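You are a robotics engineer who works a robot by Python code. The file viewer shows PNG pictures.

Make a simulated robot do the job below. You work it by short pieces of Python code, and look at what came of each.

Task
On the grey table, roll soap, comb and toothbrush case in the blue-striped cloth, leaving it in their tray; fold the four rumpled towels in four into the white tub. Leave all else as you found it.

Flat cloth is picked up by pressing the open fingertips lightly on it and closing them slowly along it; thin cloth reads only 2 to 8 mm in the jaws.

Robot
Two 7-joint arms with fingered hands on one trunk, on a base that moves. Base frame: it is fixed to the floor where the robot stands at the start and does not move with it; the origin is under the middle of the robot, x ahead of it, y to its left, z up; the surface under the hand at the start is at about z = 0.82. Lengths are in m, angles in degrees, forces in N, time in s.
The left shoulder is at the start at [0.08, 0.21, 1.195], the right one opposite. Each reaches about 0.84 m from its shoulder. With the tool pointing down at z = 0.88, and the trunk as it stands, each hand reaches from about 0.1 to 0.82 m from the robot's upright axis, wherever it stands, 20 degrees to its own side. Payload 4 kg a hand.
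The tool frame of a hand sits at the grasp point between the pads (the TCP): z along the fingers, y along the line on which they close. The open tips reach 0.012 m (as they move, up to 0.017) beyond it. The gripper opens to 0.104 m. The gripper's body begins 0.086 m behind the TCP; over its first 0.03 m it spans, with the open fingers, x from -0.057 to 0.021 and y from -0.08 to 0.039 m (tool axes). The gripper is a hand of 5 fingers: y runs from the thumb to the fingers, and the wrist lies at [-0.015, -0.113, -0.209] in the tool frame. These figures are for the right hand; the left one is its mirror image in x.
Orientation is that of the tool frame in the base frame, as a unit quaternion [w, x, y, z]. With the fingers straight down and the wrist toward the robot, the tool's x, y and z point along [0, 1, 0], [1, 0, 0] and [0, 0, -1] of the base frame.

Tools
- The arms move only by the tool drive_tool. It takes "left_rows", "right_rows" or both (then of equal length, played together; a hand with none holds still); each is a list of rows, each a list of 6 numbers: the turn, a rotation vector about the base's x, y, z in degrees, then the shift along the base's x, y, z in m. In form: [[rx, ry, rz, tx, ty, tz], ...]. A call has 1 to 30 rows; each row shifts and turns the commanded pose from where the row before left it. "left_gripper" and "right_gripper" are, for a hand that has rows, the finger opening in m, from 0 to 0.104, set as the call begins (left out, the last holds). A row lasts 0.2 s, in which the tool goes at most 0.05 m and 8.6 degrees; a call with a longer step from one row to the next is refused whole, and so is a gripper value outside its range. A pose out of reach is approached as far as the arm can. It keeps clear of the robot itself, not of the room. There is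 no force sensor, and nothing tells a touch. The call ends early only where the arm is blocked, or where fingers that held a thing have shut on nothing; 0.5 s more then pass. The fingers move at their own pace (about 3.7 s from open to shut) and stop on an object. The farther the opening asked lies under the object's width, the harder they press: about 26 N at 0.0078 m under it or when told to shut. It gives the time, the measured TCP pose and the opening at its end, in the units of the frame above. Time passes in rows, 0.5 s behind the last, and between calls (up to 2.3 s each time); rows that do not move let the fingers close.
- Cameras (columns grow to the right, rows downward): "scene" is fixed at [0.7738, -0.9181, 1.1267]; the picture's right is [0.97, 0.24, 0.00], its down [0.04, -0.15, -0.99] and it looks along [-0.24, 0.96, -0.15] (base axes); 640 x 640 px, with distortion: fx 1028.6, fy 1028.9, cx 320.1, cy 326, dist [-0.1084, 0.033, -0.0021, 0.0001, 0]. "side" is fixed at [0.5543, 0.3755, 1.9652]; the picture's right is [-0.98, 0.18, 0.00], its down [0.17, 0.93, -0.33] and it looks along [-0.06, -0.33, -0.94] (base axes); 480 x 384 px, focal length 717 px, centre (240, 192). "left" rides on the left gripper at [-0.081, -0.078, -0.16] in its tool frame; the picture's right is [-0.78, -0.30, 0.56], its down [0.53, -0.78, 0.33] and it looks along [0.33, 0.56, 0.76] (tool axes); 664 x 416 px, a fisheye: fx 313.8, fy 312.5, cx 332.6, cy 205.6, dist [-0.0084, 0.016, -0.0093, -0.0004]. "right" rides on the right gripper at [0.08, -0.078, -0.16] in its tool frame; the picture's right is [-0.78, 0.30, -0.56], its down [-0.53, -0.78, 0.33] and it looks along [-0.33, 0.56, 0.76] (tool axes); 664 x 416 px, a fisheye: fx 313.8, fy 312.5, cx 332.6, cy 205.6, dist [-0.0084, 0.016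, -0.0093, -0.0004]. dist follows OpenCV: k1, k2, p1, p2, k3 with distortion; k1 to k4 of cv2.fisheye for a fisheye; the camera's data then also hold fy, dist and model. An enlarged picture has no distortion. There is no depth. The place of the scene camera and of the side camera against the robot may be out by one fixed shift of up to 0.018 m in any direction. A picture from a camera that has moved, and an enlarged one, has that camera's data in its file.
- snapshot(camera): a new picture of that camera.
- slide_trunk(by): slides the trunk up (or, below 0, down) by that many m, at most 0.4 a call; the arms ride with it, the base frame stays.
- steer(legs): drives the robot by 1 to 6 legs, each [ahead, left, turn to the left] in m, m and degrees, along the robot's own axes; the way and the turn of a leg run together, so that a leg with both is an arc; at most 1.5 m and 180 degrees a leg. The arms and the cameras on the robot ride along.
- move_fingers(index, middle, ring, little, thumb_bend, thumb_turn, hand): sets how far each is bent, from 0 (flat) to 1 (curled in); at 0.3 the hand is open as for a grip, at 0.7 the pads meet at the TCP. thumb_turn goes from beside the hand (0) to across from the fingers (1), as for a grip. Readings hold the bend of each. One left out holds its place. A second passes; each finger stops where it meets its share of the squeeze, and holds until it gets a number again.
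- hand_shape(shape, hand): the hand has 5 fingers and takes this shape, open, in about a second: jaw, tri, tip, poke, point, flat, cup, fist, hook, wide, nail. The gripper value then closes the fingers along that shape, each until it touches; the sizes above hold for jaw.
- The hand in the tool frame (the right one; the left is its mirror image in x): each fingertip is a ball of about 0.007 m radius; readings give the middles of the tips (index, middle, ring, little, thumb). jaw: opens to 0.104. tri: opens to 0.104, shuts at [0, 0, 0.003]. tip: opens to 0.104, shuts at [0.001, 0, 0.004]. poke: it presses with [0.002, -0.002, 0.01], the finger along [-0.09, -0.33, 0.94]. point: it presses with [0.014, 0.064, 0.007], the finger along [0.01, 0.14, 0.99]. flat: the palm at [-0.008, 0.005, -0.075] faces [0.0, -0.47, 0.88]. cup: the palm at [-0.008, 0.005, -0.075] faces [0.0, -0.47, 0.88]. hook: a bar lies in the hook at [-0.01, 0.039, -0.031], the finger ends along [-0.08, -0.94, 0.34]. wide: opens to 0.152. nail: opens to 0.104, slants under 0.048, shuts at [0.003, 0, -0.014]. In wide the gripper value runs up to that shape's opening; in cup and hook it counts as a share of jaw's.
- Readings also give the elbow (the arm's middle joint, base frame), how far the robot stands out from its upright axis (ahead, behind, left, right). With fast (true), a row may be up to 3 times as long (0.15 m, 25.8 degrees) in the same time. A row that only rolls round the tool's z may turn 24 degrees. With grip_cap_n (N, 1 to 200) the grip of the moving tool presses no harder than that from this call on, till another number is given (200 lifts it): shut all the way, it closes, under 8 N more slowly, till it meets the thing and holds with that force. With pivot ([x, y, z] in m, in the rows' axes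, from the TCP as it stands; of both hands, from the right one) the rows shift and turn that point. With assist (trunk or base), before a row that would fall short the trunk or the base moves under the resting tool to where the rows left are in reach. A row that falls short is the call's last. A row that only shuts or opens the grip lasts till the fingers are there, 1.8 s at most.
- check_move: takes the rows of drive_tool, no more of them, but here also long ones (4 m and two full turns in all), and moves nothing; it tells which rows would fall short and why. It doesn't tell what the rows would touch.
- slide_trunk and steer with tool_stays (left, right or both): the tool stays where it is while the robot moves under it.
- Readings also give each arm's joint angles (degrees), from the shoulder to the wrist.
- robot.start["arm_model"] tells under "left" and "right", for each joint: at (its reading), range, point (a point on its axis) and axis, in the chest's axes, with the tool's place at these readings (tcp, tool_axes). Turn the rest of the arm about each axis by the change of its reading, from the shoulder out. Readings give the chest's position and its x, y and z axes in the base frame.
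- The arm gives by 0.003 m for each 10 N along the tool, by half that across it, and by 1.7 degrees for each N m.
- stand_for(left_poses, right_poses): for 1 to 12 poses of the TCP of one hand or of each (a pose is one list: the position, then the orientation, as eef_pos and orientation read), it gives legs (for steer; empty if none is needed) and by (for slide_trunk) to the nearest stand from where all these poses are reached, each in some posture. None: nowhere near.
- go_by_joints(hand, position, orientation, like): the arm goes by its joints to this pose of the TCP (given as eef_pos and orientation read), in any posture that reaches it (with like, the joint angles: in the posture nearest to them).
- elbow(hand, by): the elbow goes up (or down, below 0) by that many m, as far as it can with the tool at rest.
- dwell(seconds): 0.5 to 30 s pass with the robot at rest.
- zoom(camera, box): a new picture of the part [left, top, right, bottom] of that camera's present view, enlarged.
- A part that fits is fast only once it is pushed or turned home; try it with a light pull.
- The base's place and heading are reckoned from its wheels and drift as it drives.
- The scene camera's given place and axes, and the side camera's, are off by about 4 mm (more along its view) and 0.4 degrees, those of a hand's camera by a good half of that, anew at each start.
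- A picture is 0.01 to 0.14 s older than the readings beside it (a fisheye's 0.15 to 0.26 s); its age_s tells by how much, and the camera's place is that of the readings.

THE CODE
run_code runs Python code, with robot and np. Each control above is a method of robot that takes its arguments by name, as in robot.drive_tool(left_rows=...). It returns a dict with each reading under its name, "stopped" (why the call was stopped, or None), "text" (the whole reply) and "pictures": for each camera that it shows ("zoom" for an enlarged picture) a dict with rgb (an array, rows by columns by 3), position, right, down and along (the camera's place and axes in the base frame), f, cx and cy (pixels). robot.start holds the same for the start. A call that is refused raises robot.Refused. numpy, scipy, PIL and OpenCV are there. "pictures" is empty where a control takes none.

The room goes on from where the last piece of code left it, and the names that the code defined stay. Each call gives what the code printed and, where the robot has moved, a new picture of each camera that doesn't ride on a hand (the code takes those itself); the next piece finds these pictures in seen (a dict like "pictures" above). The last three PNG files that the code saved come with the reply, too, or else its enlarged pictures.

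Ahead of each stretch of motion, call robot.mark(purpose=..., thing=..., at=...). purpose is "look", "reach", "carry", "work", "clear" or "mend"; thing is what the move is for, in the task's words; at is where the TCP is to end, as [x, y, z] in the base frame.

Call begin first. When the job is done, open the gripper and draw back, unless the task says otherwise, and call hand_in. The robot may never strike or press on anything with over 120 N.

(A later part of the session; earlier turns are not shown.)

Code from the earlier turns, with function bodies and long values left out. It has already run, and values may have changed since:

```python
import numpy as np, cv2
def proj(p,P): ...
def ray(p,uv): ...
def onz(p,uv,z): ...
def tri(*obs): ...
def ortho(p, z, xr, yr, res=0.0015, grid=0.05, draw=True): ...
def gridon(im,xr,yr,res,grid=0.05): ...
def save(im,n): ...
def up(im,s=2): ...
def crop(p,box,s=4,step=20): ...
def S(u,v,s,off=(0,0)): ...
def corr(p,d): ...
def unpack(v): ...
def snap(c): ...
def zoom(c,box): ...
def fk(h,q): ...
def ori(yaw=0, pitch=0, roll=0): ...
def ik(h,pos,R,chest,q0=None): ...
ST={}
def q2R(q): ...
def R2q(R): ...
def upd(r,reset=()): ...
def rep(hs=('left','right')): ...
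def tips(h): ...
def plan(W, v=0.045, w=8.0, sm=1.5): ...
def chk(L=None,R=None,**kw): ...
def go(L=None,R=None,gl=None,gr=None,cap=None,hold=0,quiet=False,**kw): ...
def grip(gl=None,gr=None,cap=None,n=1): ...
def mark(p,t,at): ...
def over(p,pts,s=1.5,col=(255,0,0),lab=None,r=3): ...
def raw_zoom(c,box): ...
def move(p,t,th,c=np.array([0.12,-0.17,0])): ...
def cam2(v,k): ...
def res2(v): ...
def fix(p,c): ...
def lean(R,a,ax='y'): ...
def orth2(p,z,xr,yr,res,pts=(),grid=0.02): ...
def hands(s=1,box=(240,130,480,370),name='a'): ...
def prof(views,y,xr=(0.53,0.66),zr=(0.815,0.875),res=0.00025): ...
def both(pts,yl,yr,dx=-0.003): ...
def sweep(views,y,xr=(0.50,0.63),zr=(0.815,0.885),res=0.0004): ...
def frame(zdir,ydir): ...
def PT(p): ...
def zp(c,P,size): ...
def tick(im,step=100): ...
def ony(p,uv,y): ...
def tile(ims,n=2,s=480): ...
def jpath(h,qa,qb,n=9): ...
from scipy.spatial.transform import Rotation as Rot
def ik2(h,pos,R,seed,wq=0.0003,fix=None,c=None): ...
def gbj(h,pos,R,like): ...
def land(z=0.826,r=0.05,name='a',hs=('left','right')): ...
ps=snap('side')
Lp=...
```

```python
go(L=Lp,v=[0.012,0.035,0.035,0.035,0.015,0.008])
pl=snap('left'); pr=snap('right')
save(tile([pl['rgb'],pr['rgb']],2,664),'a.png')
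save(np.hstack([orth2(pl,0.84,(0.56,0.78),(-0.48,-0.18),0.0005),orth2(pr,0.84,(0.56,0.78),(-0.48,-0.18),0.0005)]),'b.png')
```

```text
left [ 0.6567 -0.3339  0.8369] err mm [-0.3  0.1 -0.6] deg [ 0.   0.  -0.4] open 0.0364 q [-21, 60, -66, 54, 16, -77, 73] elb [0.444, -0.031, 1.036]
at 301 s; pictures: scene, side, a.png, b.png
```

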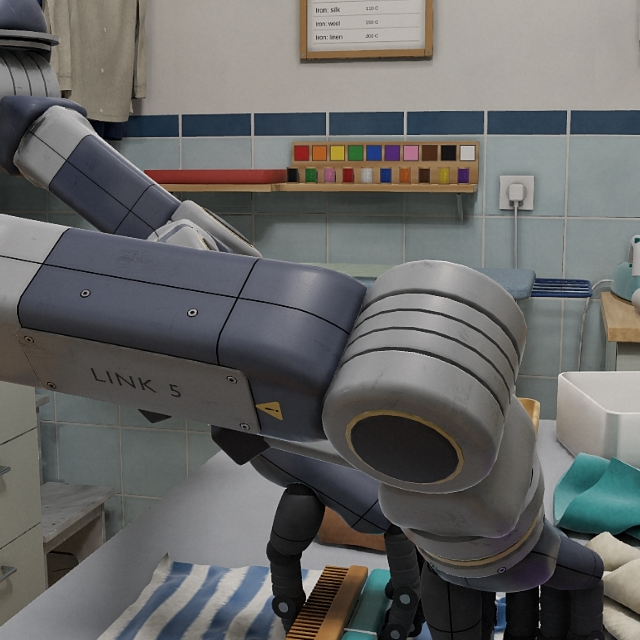

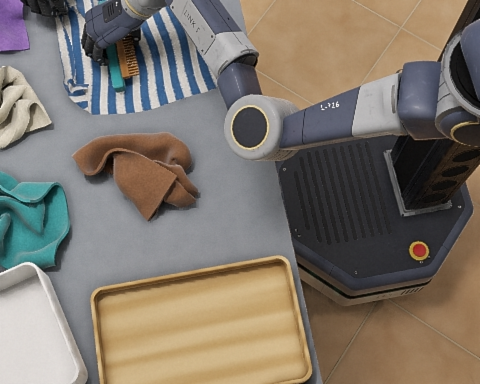

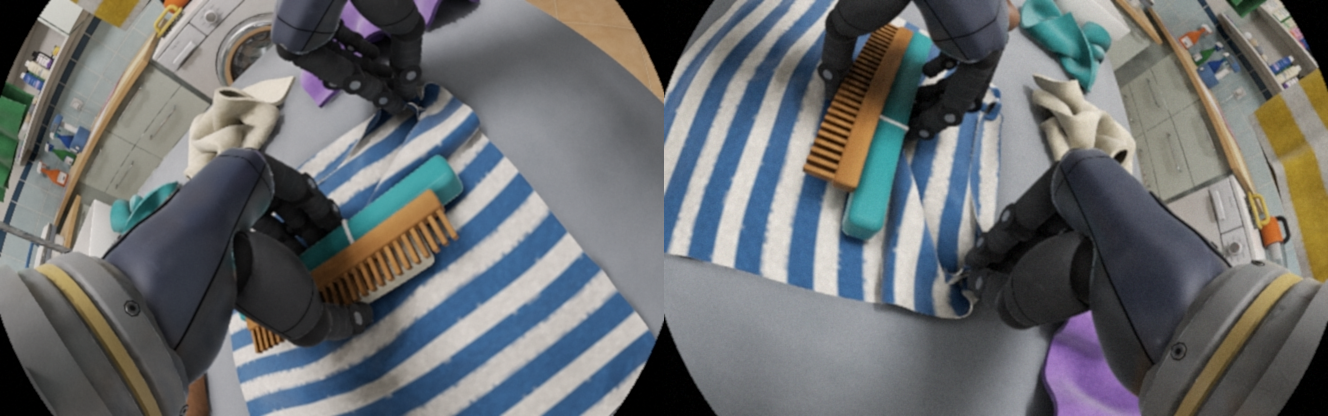

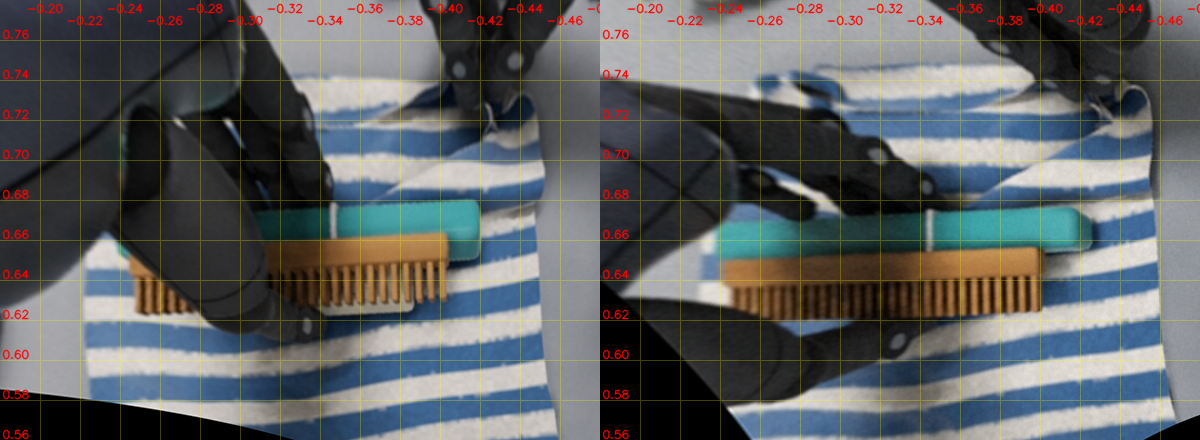

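```python
mark('clear','soap, comb and toothbrush case',[0.657,-0.33,0.89])
grip(gl=0.058,n=2)
go(L=[((0.655,-0.334,0.885),None)],v=0.025)
mark('reach','blue-striped cloth',[0.745,-0.255,0.83])
Lp=[((0.69,-0.27,0.91),ori(-35,2)),((0.742,-0.25,0.89),ori(-74,2.5)),((0.742,-0.254,0.858),ori(-74,2.5))]
chk(L=Lp)
go(L=Lp,gl=0.038)
land(hs=('left',),r=0.06)
pl=snap('left'); pr=snap('right')
save(tile([pl['rgb'],pr['rgb']],2,664),'b.png')
```

```text
left [ 0.6563 -0.3343  0.8372] err mm [-0.7 -0.3 -0.3] deg [ 0.   0.  -0.4] open 0.0588 q [-21, 60, -66, 54, 16, -77, 73] elb [0.444, -0.031, 1.036]
left [ 0.6545 -0.3342  0.8847] err mm [-0.5 -0.2 -0.3] deg [ 0.   0.  -0.4] open 0.058 q [-20, 64, -66, 59, 19, -83, 72] elb [0.455, -0.03, 1.055]
12 rows: every row is in reach
left fingertips at the last pose, as now bent (base frame): [[0.746, -0.291, 0.855], [0.763, -0.286, 0.855], [0.777, -0.282, 0.859], [0.792, -0.279, 0.871], [0.731, -0.219, 0.853]]
left [ 0.7422 -0.2548  0.8578] err mm [ 0.2 -0.8 -0.2] deg [ 0.   0.2 -0.2] open 0.0386 q [-5, 67, -54, 32, 78, -60, -52] elb [0.47, 0.035, 1.065]
at 307 s; pictures: scene, side, a.png, b.png
```

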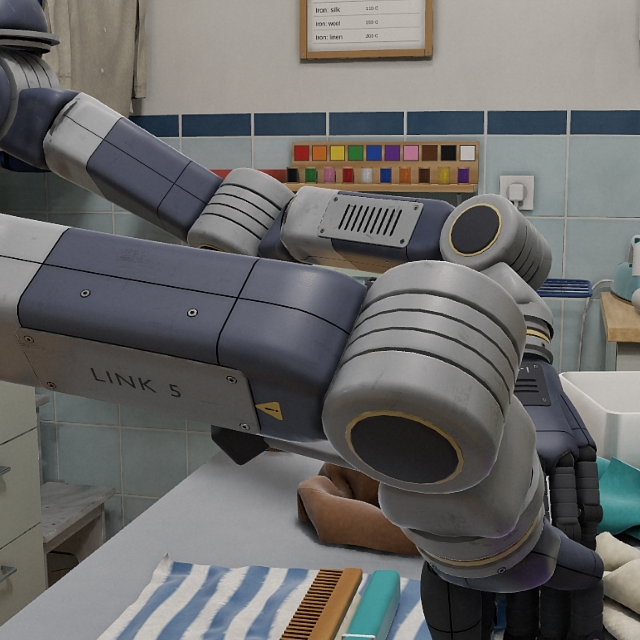

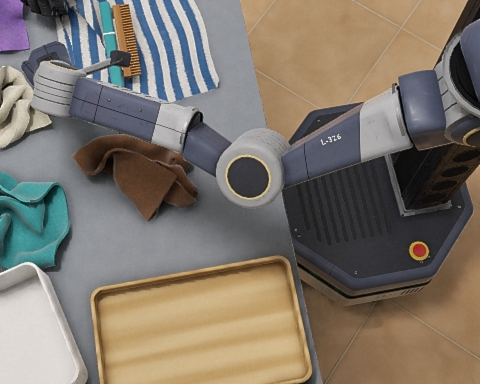

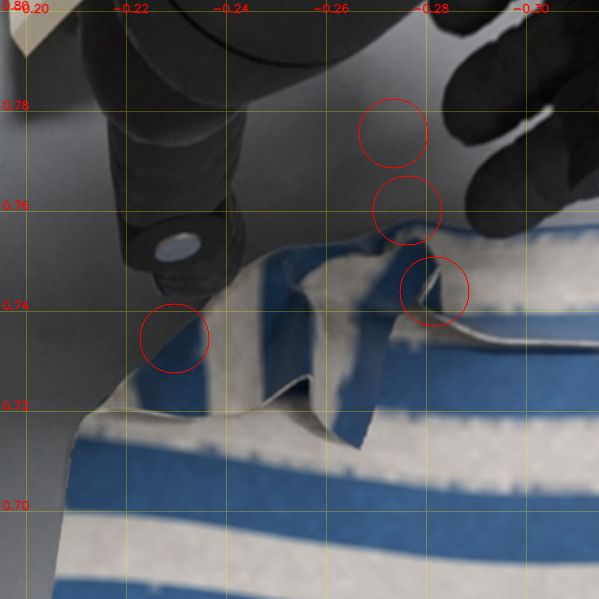

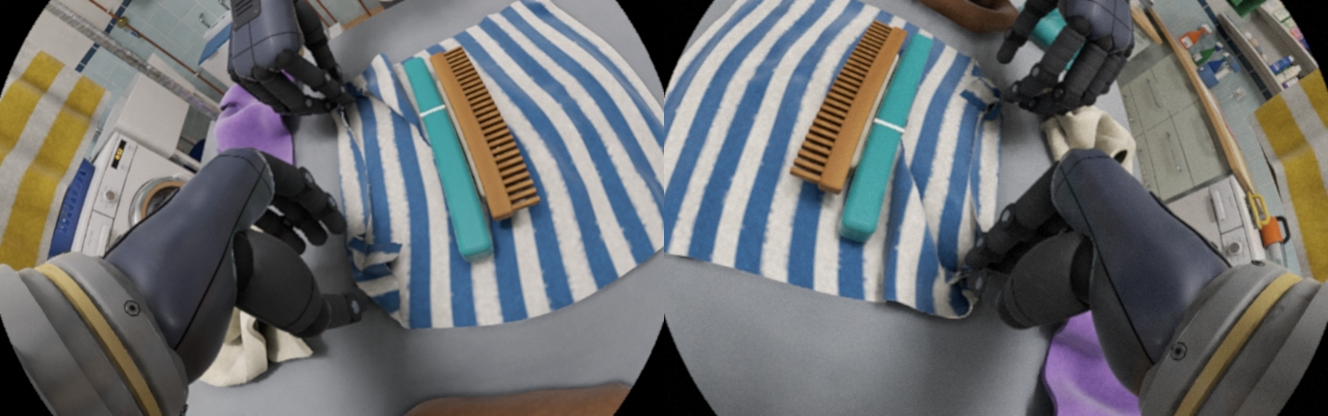

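```python
a=zp('scene',(0.645,-0.26,0.84),140); b=zp('right',(0.645,-0.40,0.84),110); c=zp('left',(0.645,-0.26,0.84),110)
save(tile([a['rgb'],b['rgb'],c['rgb']],3,500),'a.png')
save(orth2(zp('side',(0.645,-0.33,0.845),150),0.845,(0.58,0.72),(-0.44,-0.22),0.00025),'b.png')
```

```text
at 307 s; pictures: a.png, b.png
```

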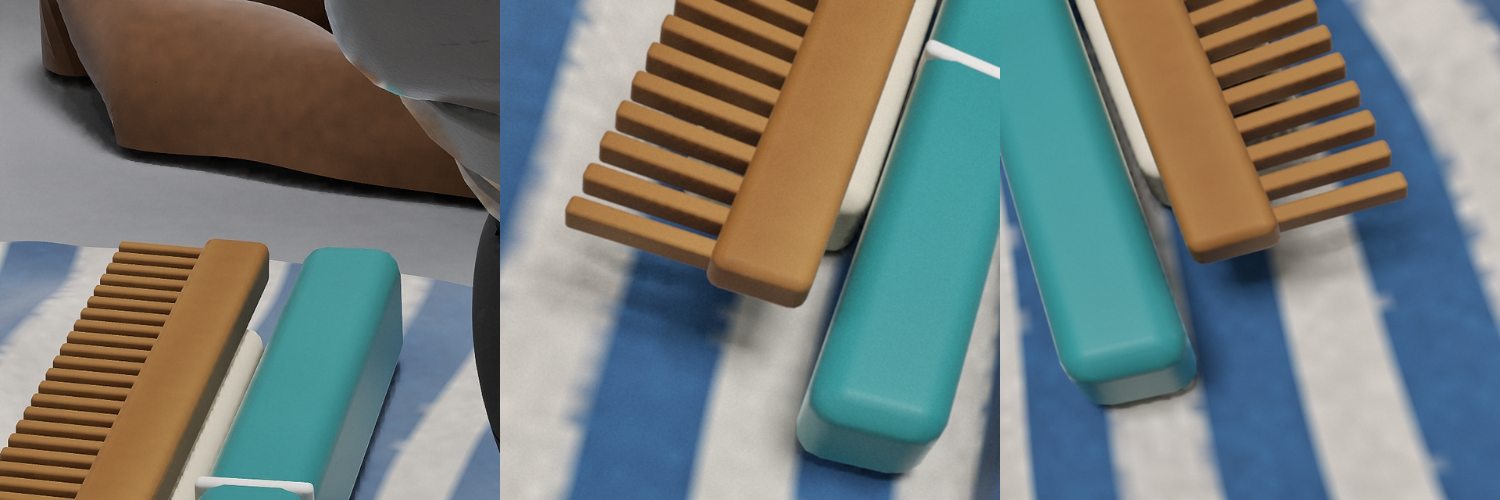

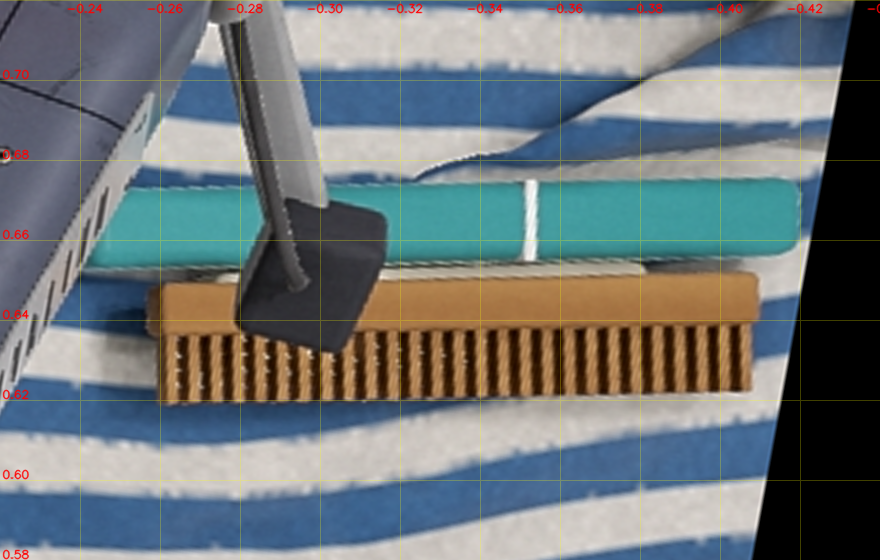

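```python
go(L=[((0.742,-0.259,0.845),None),((0.742,-0.259,0.8295),None)],v=0.012,sm=0.5)
mark('work','blue-striped cloth',[0.63,-0.255,0.865])
go(L=[((0.742,-0.265,0.8295),None)],v=0.001,gl=0,cap=22,hold=1)
go(L=[((0.735,-0.255,0.858),None)],R=[((0.74,-0.419,0.862),None)],v=0.015)
pl_=np.array(ST['left_eef_pos']); pr_=np.array(ST['right_eef_pos'])
save(tile([zp('right',pl_-[0.02,0,0.02],150)['rgb'],zp('left',pr_-[0.02,0,0.02],150)['rgb'],zoom('left',(240,130,480,370))['rgb'],zoom('right',(184,130,424,370))['rgb']],2,560),'a.png')
```

```text
left [ 0.742  -0.2594  0.8337] err mm [-0.  -0.4  4.2] deg [ 0.2  0.  -0.1] open 0.0392 q [-8, 66, -53, 27, 79, -58, -56] elb [0.467, 0.022, 1.06]
left [ 0.7425 -0.2641  0.8343] err mm [0.5 0.9 4.8] deg [ 0.1 -0.2 -0.1] open 0.0 q [-9, 66, -53, 26, 79, -57, -56] elb [0.467, 0.019, 1.061]
left [ 0.7353 -0.2552  0.8581] err mm [ 0.3 -0.2  0.1] deg [-0.  -0.  -0.1] open 0.0 q [-3, 66, -57, 36, 79, -60, -50] elb [0.469, 0.044, 1.061]
right [ 0.7397 -0.4179  0.8619] err mm [-0.3  1.1 -0.1] deg [-0.1 -0.1 -0.3] open 0.0 q [34, 69, -64, 35, 96, -79, -83] elb [0.419, -0.544, 1.076]
at 313 s; pictures: scene, side, a.png
```

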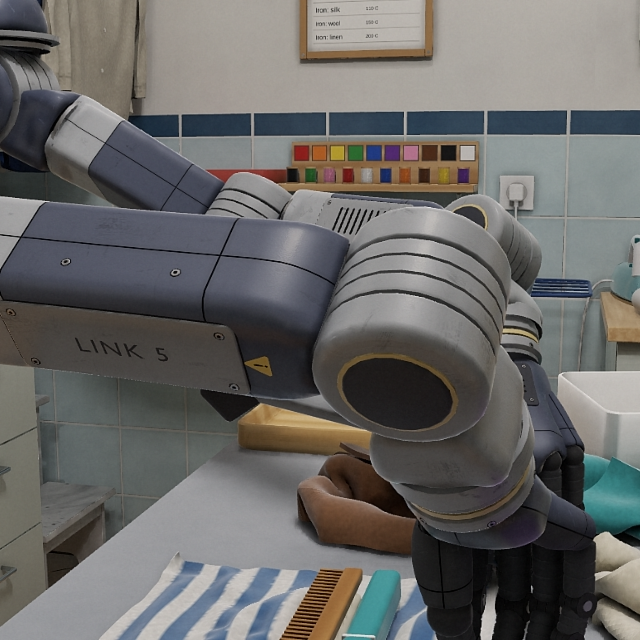

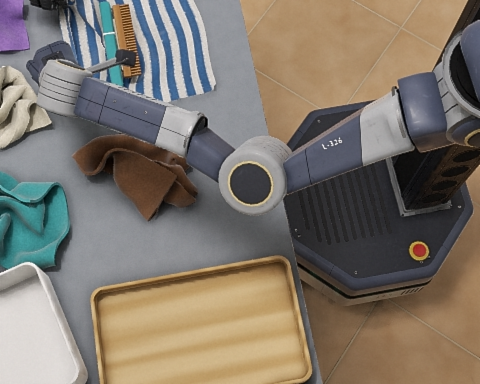

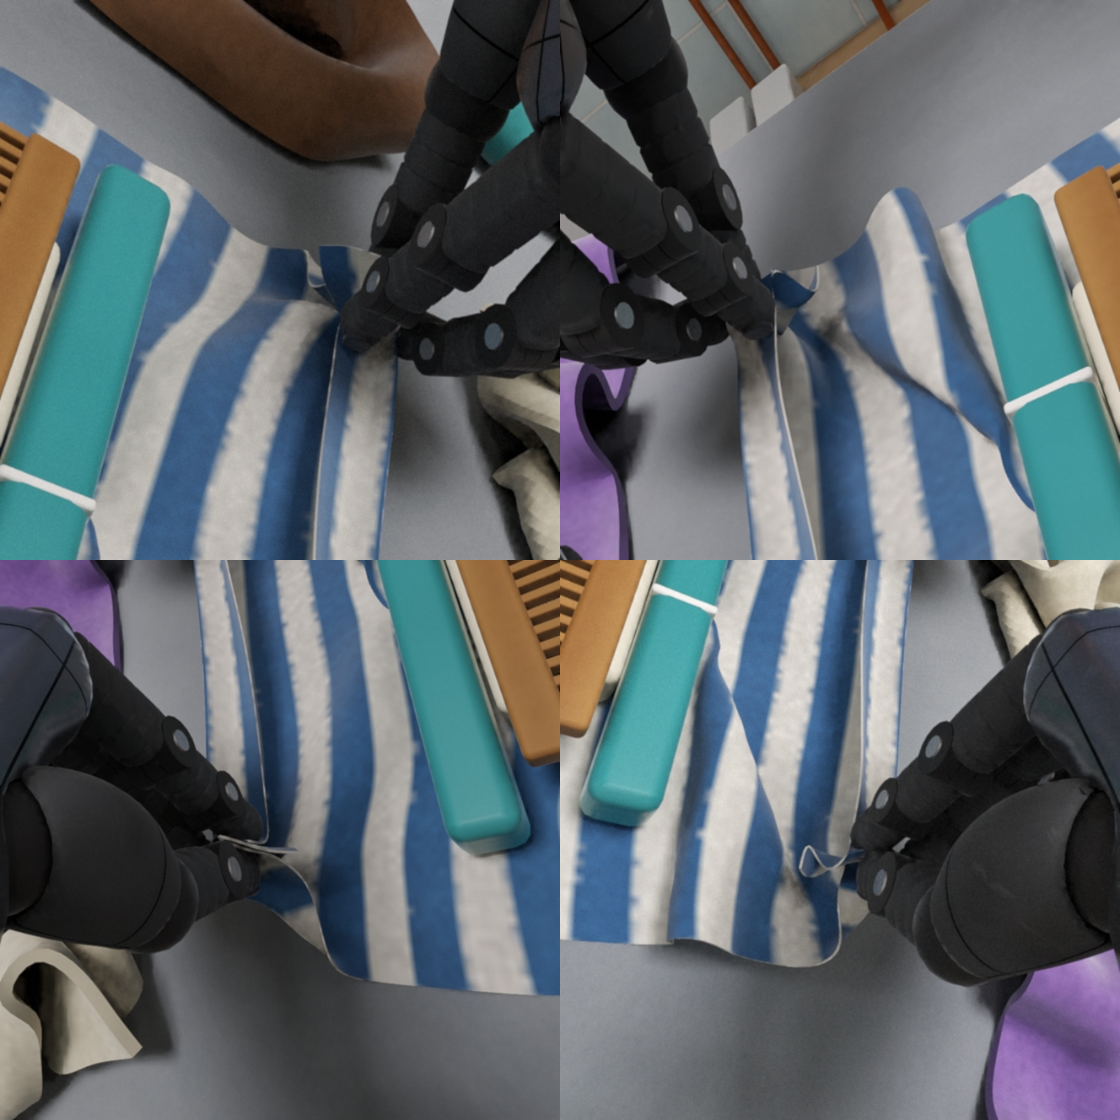

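```python
def ry(R,deg): return Rot.from_rotvec([0,np.radians(deg),0])*R
RL=ori(-76,2.5); RR=ori(78,2.5)
L=[((0.718,-0.253,0.878),ry(RL,-10)),((0.68,-0.252,0.897),ry(RL,-22)),((0.648,-0.252,0.889),ry(RL,-33)),((0.628,-0.252,0.868),ry(RL,-40))]
Rr=[((0.728,-0.419,0.885),ry(RR,-10)),((0.68,-0.419,0.906),ry(RR,-22)),((0.643,-0.419,0.895),ry(RR,-33)),((0.621,-0.419,0.868),ry(RR,-40))]
chk(L=L,R=Rr,v=0.02,w=5)
```

```text
11 rows: every row is in reach
left fingertips at the last pose, as now bent (base frame): [[0.626, -0.256, 0.861], [0.639, -0.248, 0.872], [0.648, -0.246, 0.884], [0.651, -0.243, 0.903], [0.629, -0.242, 0.863]]
right fingertips at the last pose, as now bent (base frame): [[0.618, -0.416, 0.862], [0.631, -0.423, 0.872], [0.642, -0.424, 0.886], [0.645, -0.425, 0.904], [0.621, -0.428, 0.865]]
at 314 s; pictures: scene, side
```

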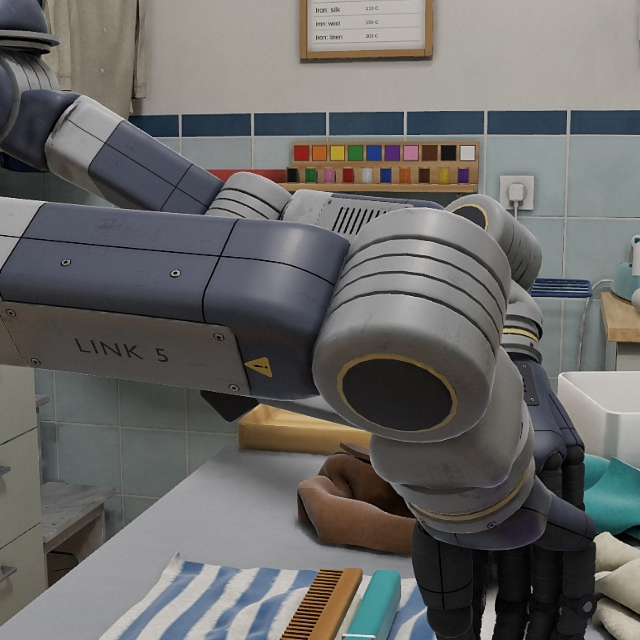

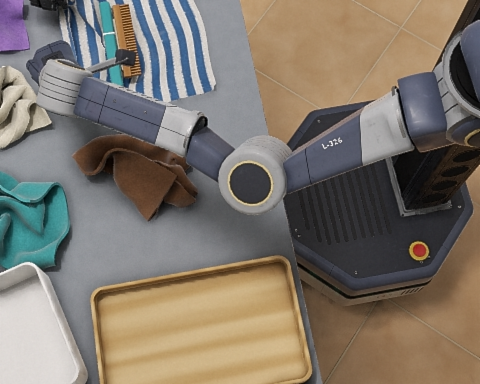

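```python
go(L=L,R=Rr,v=0.02,w=5)
def views(P,name='a',s=150,n=2,sz=600,cams=('left','right','scene','side')):
    ims=[]
    for c in cams:
        try: ims.append(zp(c,P,{'scene':int(s*2.2),'side':int(s*1.1)}.get(c,s))['rgb'])
        except Exception as e: print(c,e)
    save(tile(ims,n,sz),name+'.png')
views((0.645,-0.335,0.845),s=330,cams=('left','right'))
save(zp('scene',(0.63,-0.27,0.86),260)['rgb'],'b.png')
```

```text
left [ 0.6273 -0.2521  0.8683] err mm [-0.7 -0.1  0.3] deg [-0.  -0.  -0.3] open 0.0 q [24, 35, -79, 95, 16, -42, -24] elb [0.346, 0.131, 0.947]
right [ 0.6207 -0.4178  0.8684] err mm [-0.3  1.2  0.4] deg [-0.1  0.2 -0.1] open 0.0 q [87, 35, -80, 97, 81, -61, -102] elb [0.188, -0.547, 0.946]
at 317 s; pictures: scene, side, a.png, b.png
```

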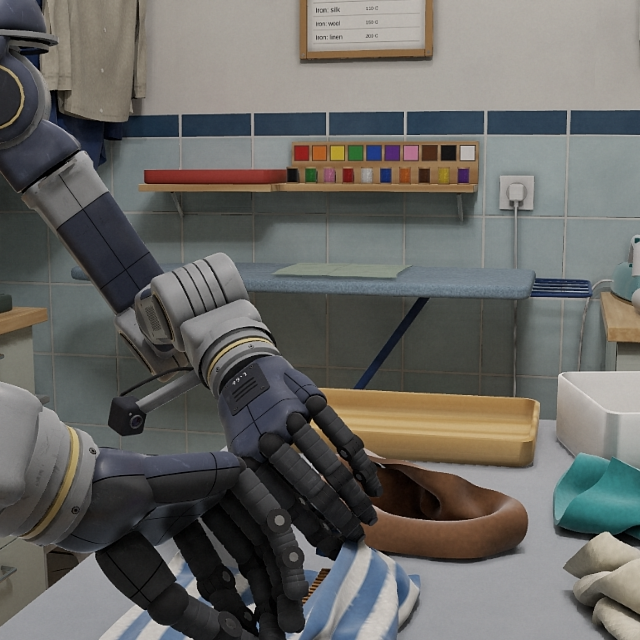

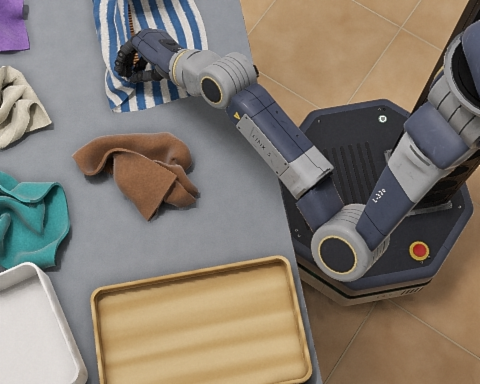

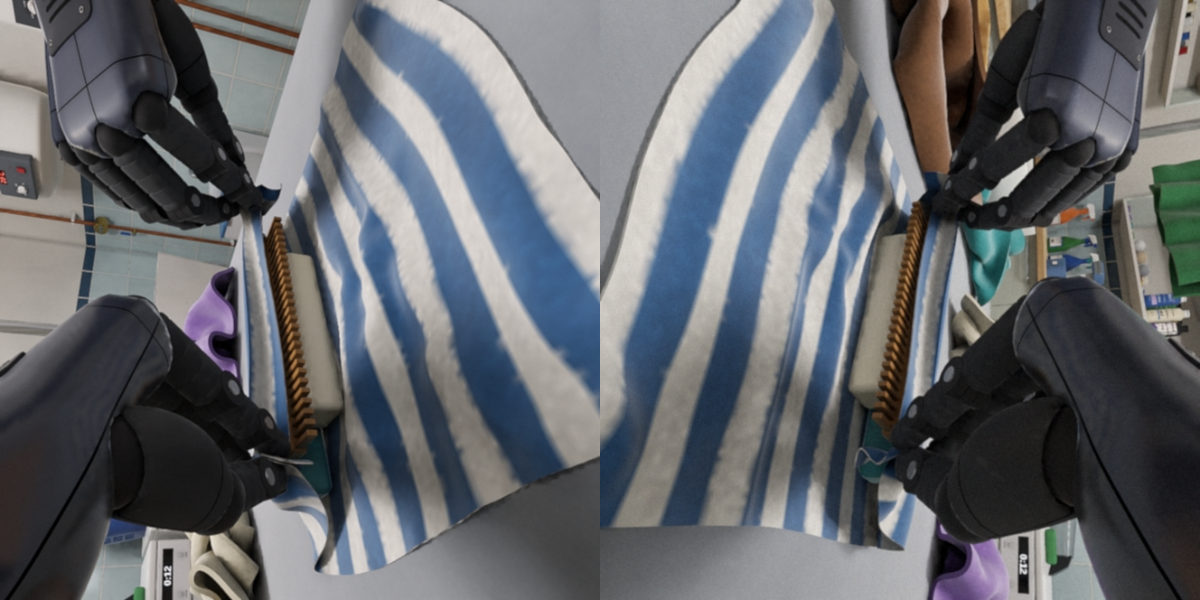

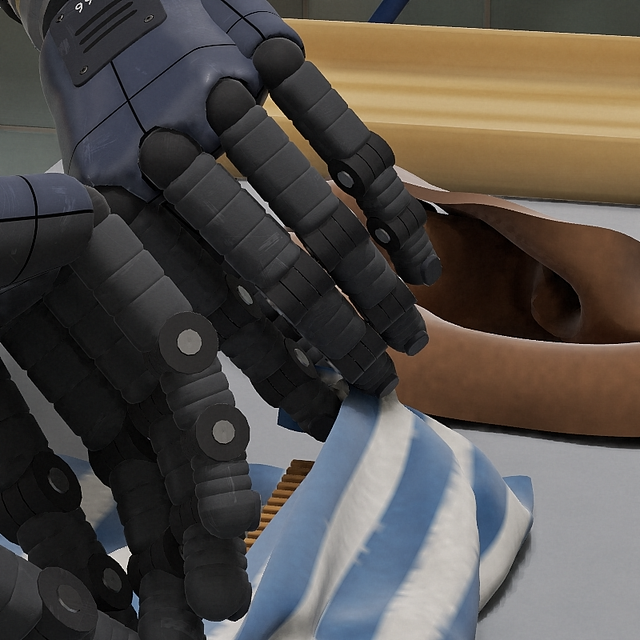

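```python
zs=zp('side',(0.62,-0.33,0.845),190)
save(orth2(zs,0.845,(0.48,0.72),(-0.46,-0.18),0.0003),'a.png')
zl=zp('left',(0.63,-0.33,0.845),200); zr=zp('right',(0.63,-0.33,0.845),200)
save(np.hstack([tick(zl['rgb']),tick(zr['rgb'])]),'b.png')
```

```text
at 317 s; pictures: a.png, b.png
```

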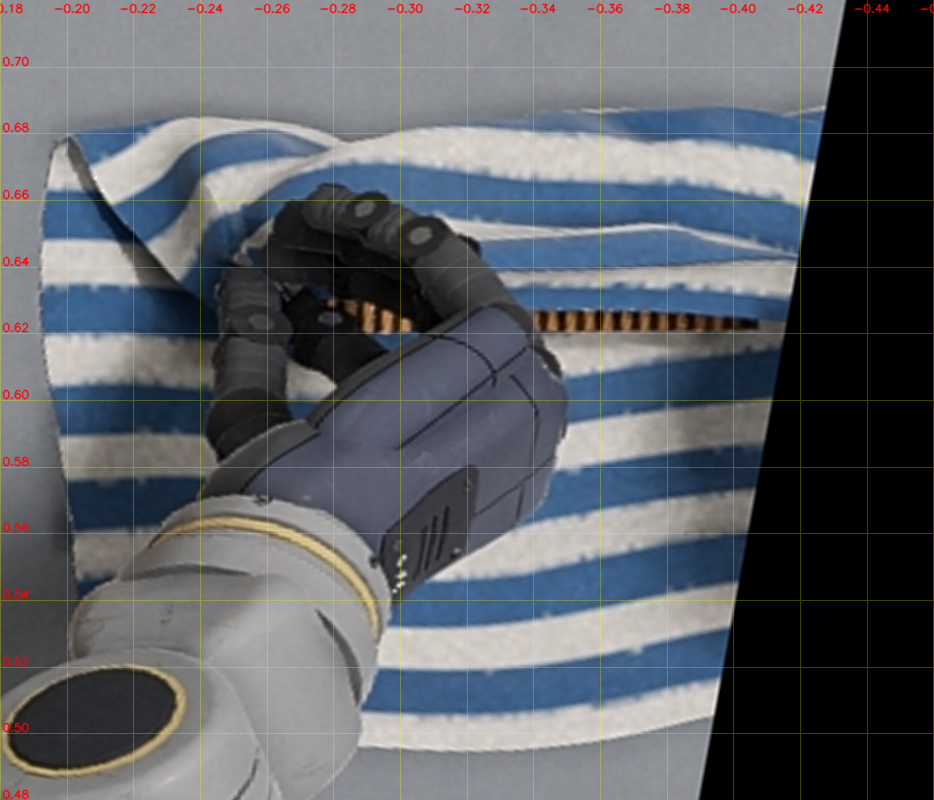

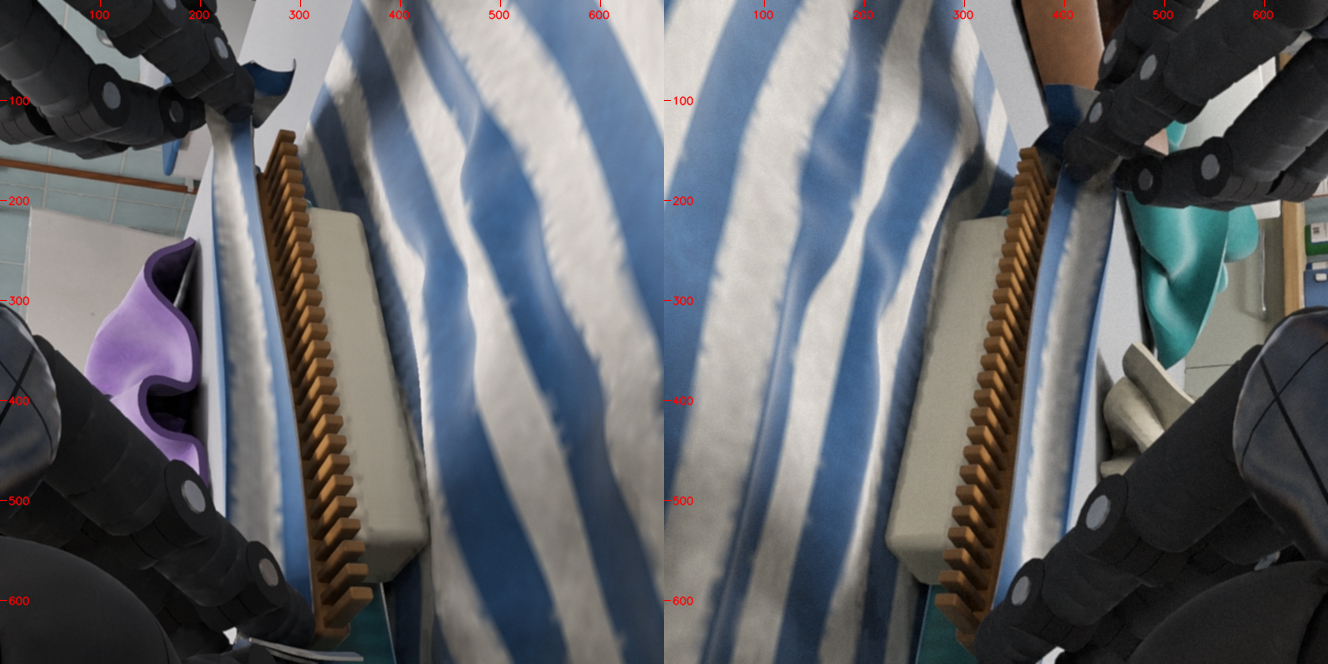

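```python
go(L=[((0.613,-0.251,0.862),None)],R=[((0.603,-0.419,0.862),None)],v=0.006,hold=1)
zs=zp('side',(0.62,-0.33,0.845),190)
save(orth2(zs,0.845,(0.48,0.72),(-0.46,-0.18),0.0003),'a.png')
zl=zp('left',(0.63,-0.33,0.845),220); zr=zp('right',(0.63,-0.33,0.845),220)
save(np.hstack([tick(zl['rgb']),tick(zr['rgb'])]),'b.png')
```

```text
left [ 0.6126 -0.251   0.8619] err mm [-0.4 -0.  -0.1] deg [-0.  -0.  -0.3] open 0.0 q [26, 32, -81, 97, 14, -42, -24] elb [0.331, 0.131, 0.938]
right [ 0.6026 -0.4172  0.8618] err mm [-0.4  1.8 -0.2] deg [-0.1  0.2 -0.1] open 0.0 q [93, 32, -84, 99, 80, -63, -104] elb [0.17, -0.533, 0.938]
at 319 s; pictures: scene, side, a.png, b.png
```

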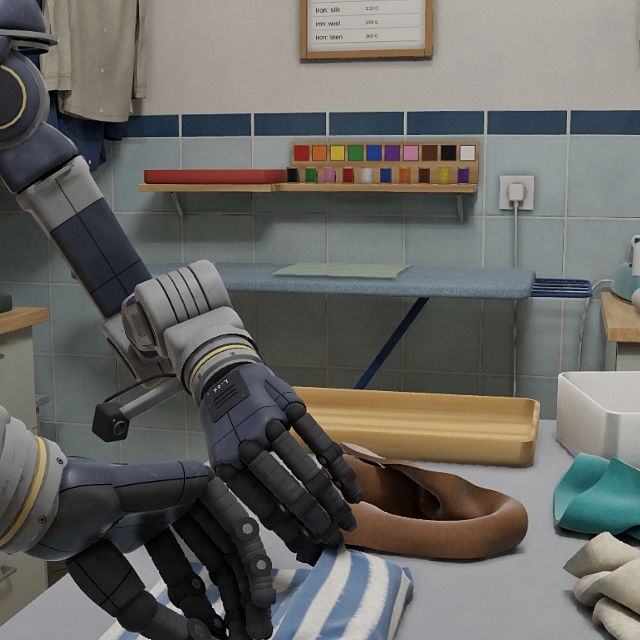

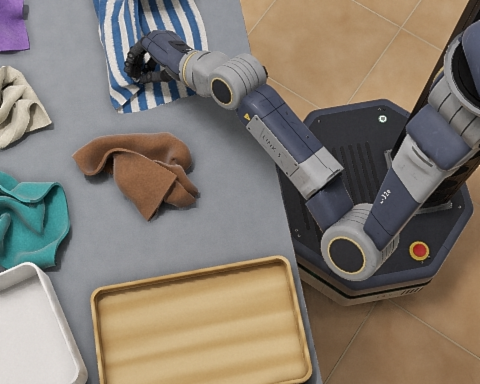

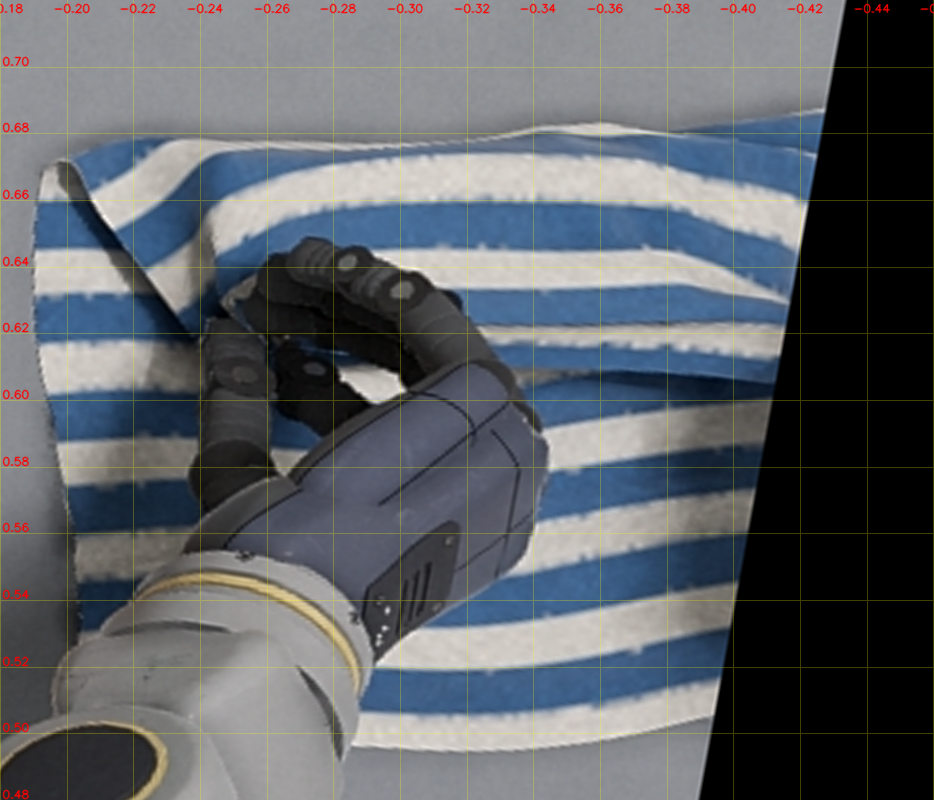

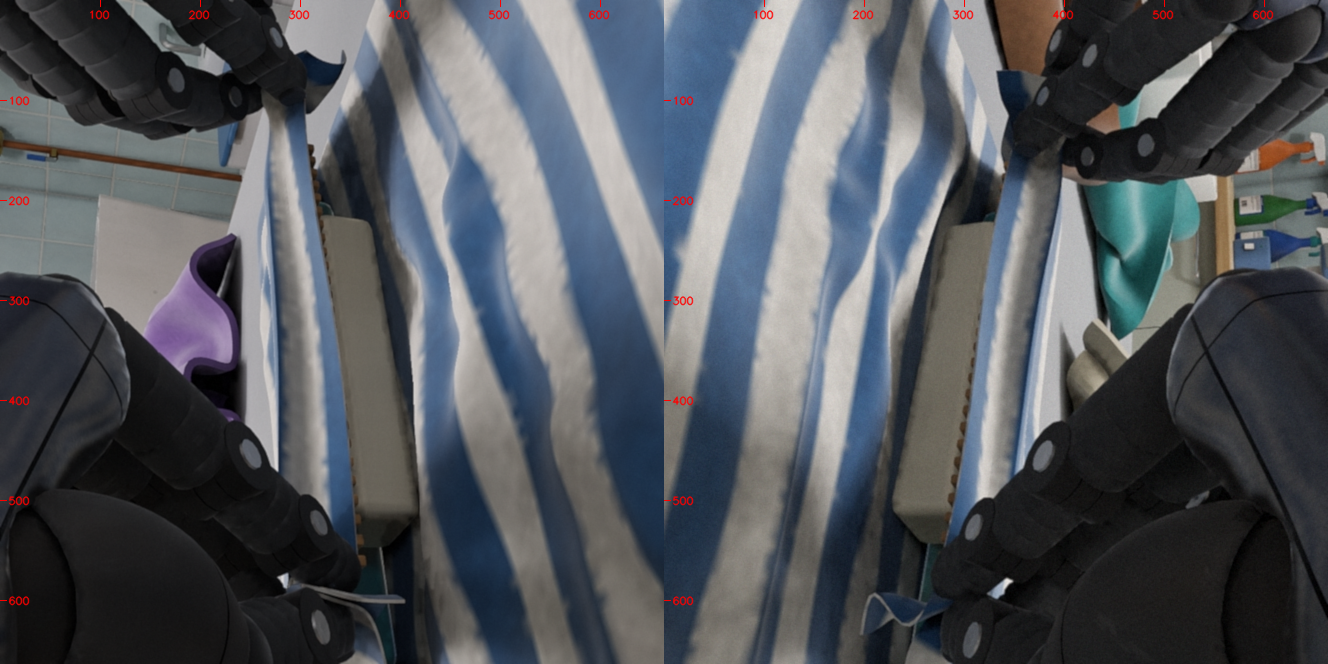

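```python
mark('clear','blue-striped cloth',[0.59,-0.25,0.89])
grip(gl=0.022,gr=0.022,n=1)
mark('reach','blue-striped cloth',[0.505,-0.255,0.83])
L=[((0.597,-0.251,0.882),ry(RL,-35)),((0.54,-0.253,0.895),ry(ori(-82,2.5),-12)),((0.503,-0.256,0.865),ori(-85,2.5))]
Rr=[((0.587,-0.419,0.882),ry(RR,-35)),((0.54,-0.423,0.895),ry(ori(84,2.5),-12)),((0.515,-0.425,0.865),ori(88,2.5))]
chk(L=L,R=Rr,v=0.03)
go(L=L,R=Rr,v=0.03,gl=0.034,gr=0.034)
land(r=0.06,z=0.822)
save(tile([snap('left')['rgb'],snap('right')['rgb']],2,664),'b.png')
```

```text
left [ 0.6125 -0.2508  0.8621] err mm [-0.5  0.2  0.1] deg [-0.  -0.  -0.3] open 0.0227 q [26, 32, -81, 97, 14, -42, -24] elb [0.331, 0.131, 0.938]
right [ 0.6027 -0.4176  0.862 ] err mm [-0.3  1.4  0. ] deg [-0.1  0.2 -0.1] open 0.0221 q [93, 32, -84, 99, 80, -63, -104] elb [0.17, -0.533, 0.939]
7 rows: every row is in reach
left fingertips at the last pose, as now bent (base frame): [[0.498, -0.275, 0.861], [0.515, -0.273, 0.861], [0.531, -0.272, 0.865], [0.546, -0.273, 0.878], [0.501, -0.237, 0.861]]
right fingertips at the last pose, as now bent (base frame): [[0.509, -0.405, 0.862], [0.526, -0.406, 0.862], [0.543, -0.407, 0.865], [0.557, -0.405, 0.878], [0.514, -0.442, 0.861]]
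left [ 0.503  -0.2559  0.8646] err mm [ 0.   0.1 -0.4] deg [-0.1 -0.2 -0.2] open 0.0336 q [19, 43, -72, 96, 58, -70, -24] elb [0.383, 0.126, 0.972]
right [ 0.5147 -0.4244  0.8655] err mm [-0.3  0.6  0.5] deg [ 0.  -0.2 -0.1] open 0.0333 q [76, 52, -80, 93, 91, -90, -75] elb [0.235, -0.611, 1.009]
at 323 s; pictures: scene, side, a.png, b.png
```

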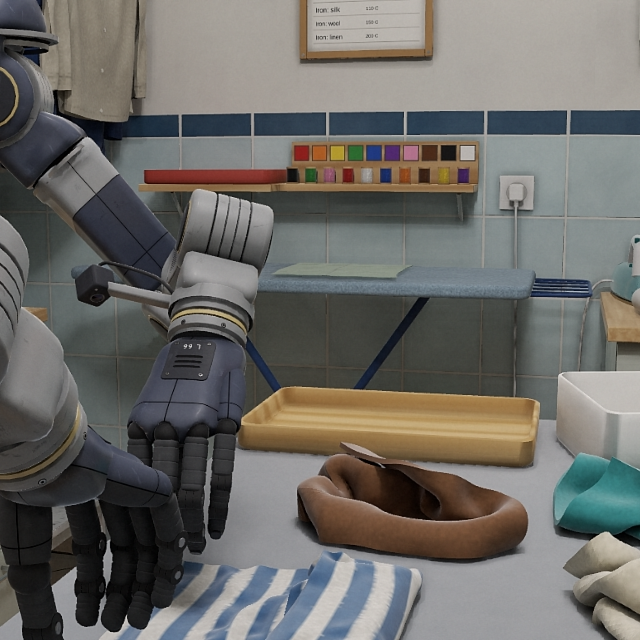

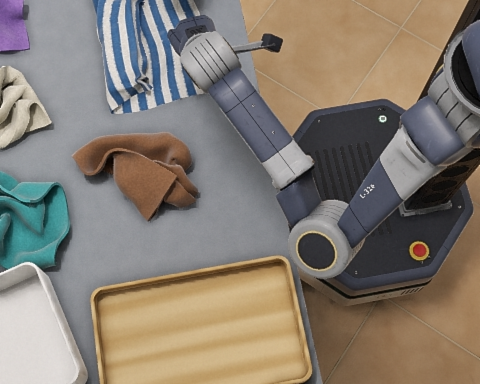

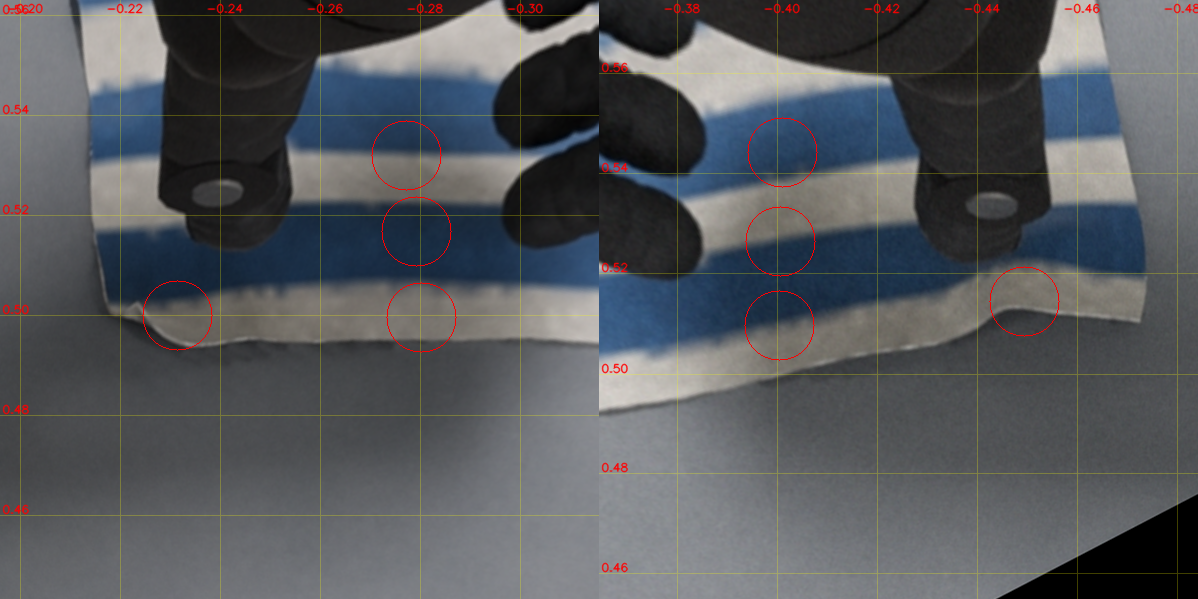

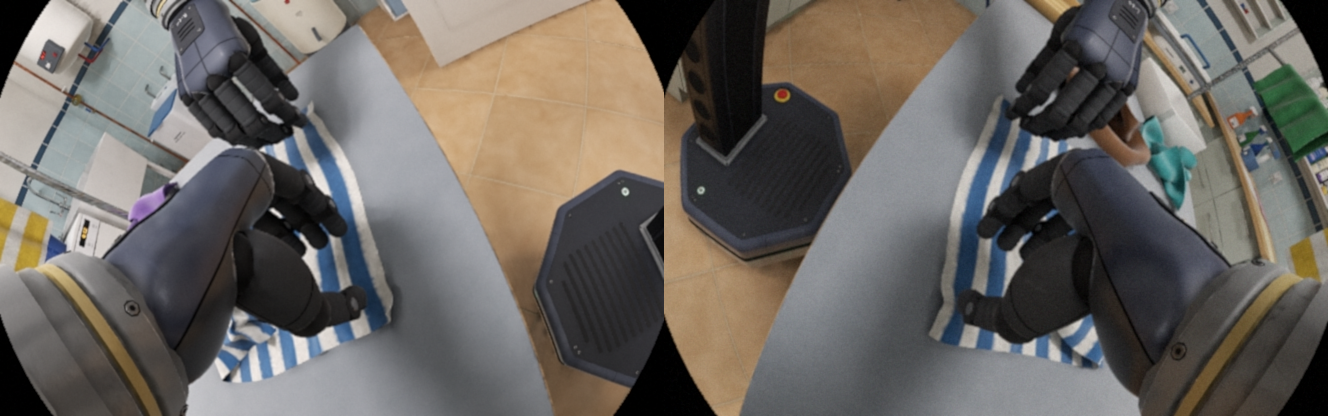

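```python
go(L=[((0.508,-0.257,0.845),None),((0.508,-0.257,0.8285),None)],R=[((0.521,-0.425,0.845),ori(91,2.5)),((0.521,-0.425,0.8285),None)],v=0.014,sm=0.5)
mark('work','blue-striped cloth',[0.69,-0.25,0.84])
go(L=[((0.508,-0.270,0.8285),None)],R=[((0.521,-0.412,0.8285),None)],v=0.0022,gl=0,gr=0,cap=22,hold=1)
go(L=[((0.515,-0.264,0.865),None)],R=[((0.526,-0.416,0.865),None)],v=0.015)
pl_=np.array(ST['left_eef_pos']); pr_=np.array(ST['right_eef_pos'])
save(tile([zp('right',pl_-[0,0,0.02],150)['rgb'],zp('left',pr_-[0,0,0.02],150)['rgb'],zoom('left',(240,130,480,370))['rgb'],zoom('right',(184,130,424,370))['rgb']],2,560),'a.png')
```

```text
left [ 0.5066 -0.2562  0.8339] err mm [-1.4  0.8  5.4] deg [-0.1 -0.4 -0.1] open 0.0347 q [19, 40, -74, 92, 57, -66, -28] elb [0.371, 0.124, 0.962]
right [ 0.5194 -0.4238  0.8331] err mm [-1.6  1.2  4.6] deg [-0.1 -0.2 -0.1] open 0.0342 q [74, 51, -82, 87, 90, -88, -82] elb [0.243, -0.605, 1.004]
left [ 0.5082 -0.2679  0.832 ] err mm [0.2 2.1 3.5] deg [-0.  -0.4 -0.1] open 0.0 q [16, 41, -73, 90, 56, -65, -27] elb [0.378, 0.115, 0.964]
right [ 0.5205 -0.4111  0.8309] err mm [-0.5  0.9  2.4] deg [ 0.  -0.1  0. ] open 0.0 q [73, 50, -83, 88, 89, -87, -80] elb [0.245, -0.602, 1.001]
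left [ 0.5147 -0.2633  0.8646] err mm [-0.3  0.7 -0.4] deg [-0.1 -0.2 -0.2] open 0.0 q [16, 45, -71, 92, 59, -68, -25] elb [0.392, 0.119, 0.978]
right [ 0.526  -0.4146  0.8656] err mm [0.  1.4 0.6] deg [ 0.1 -0.   0. ] open 0.0 q [72, 53, -79, 90, 92, -90, -77] elb [0.255, -0.6099, 1.013]
at 330 s; pictures: scene, side, a.png
```

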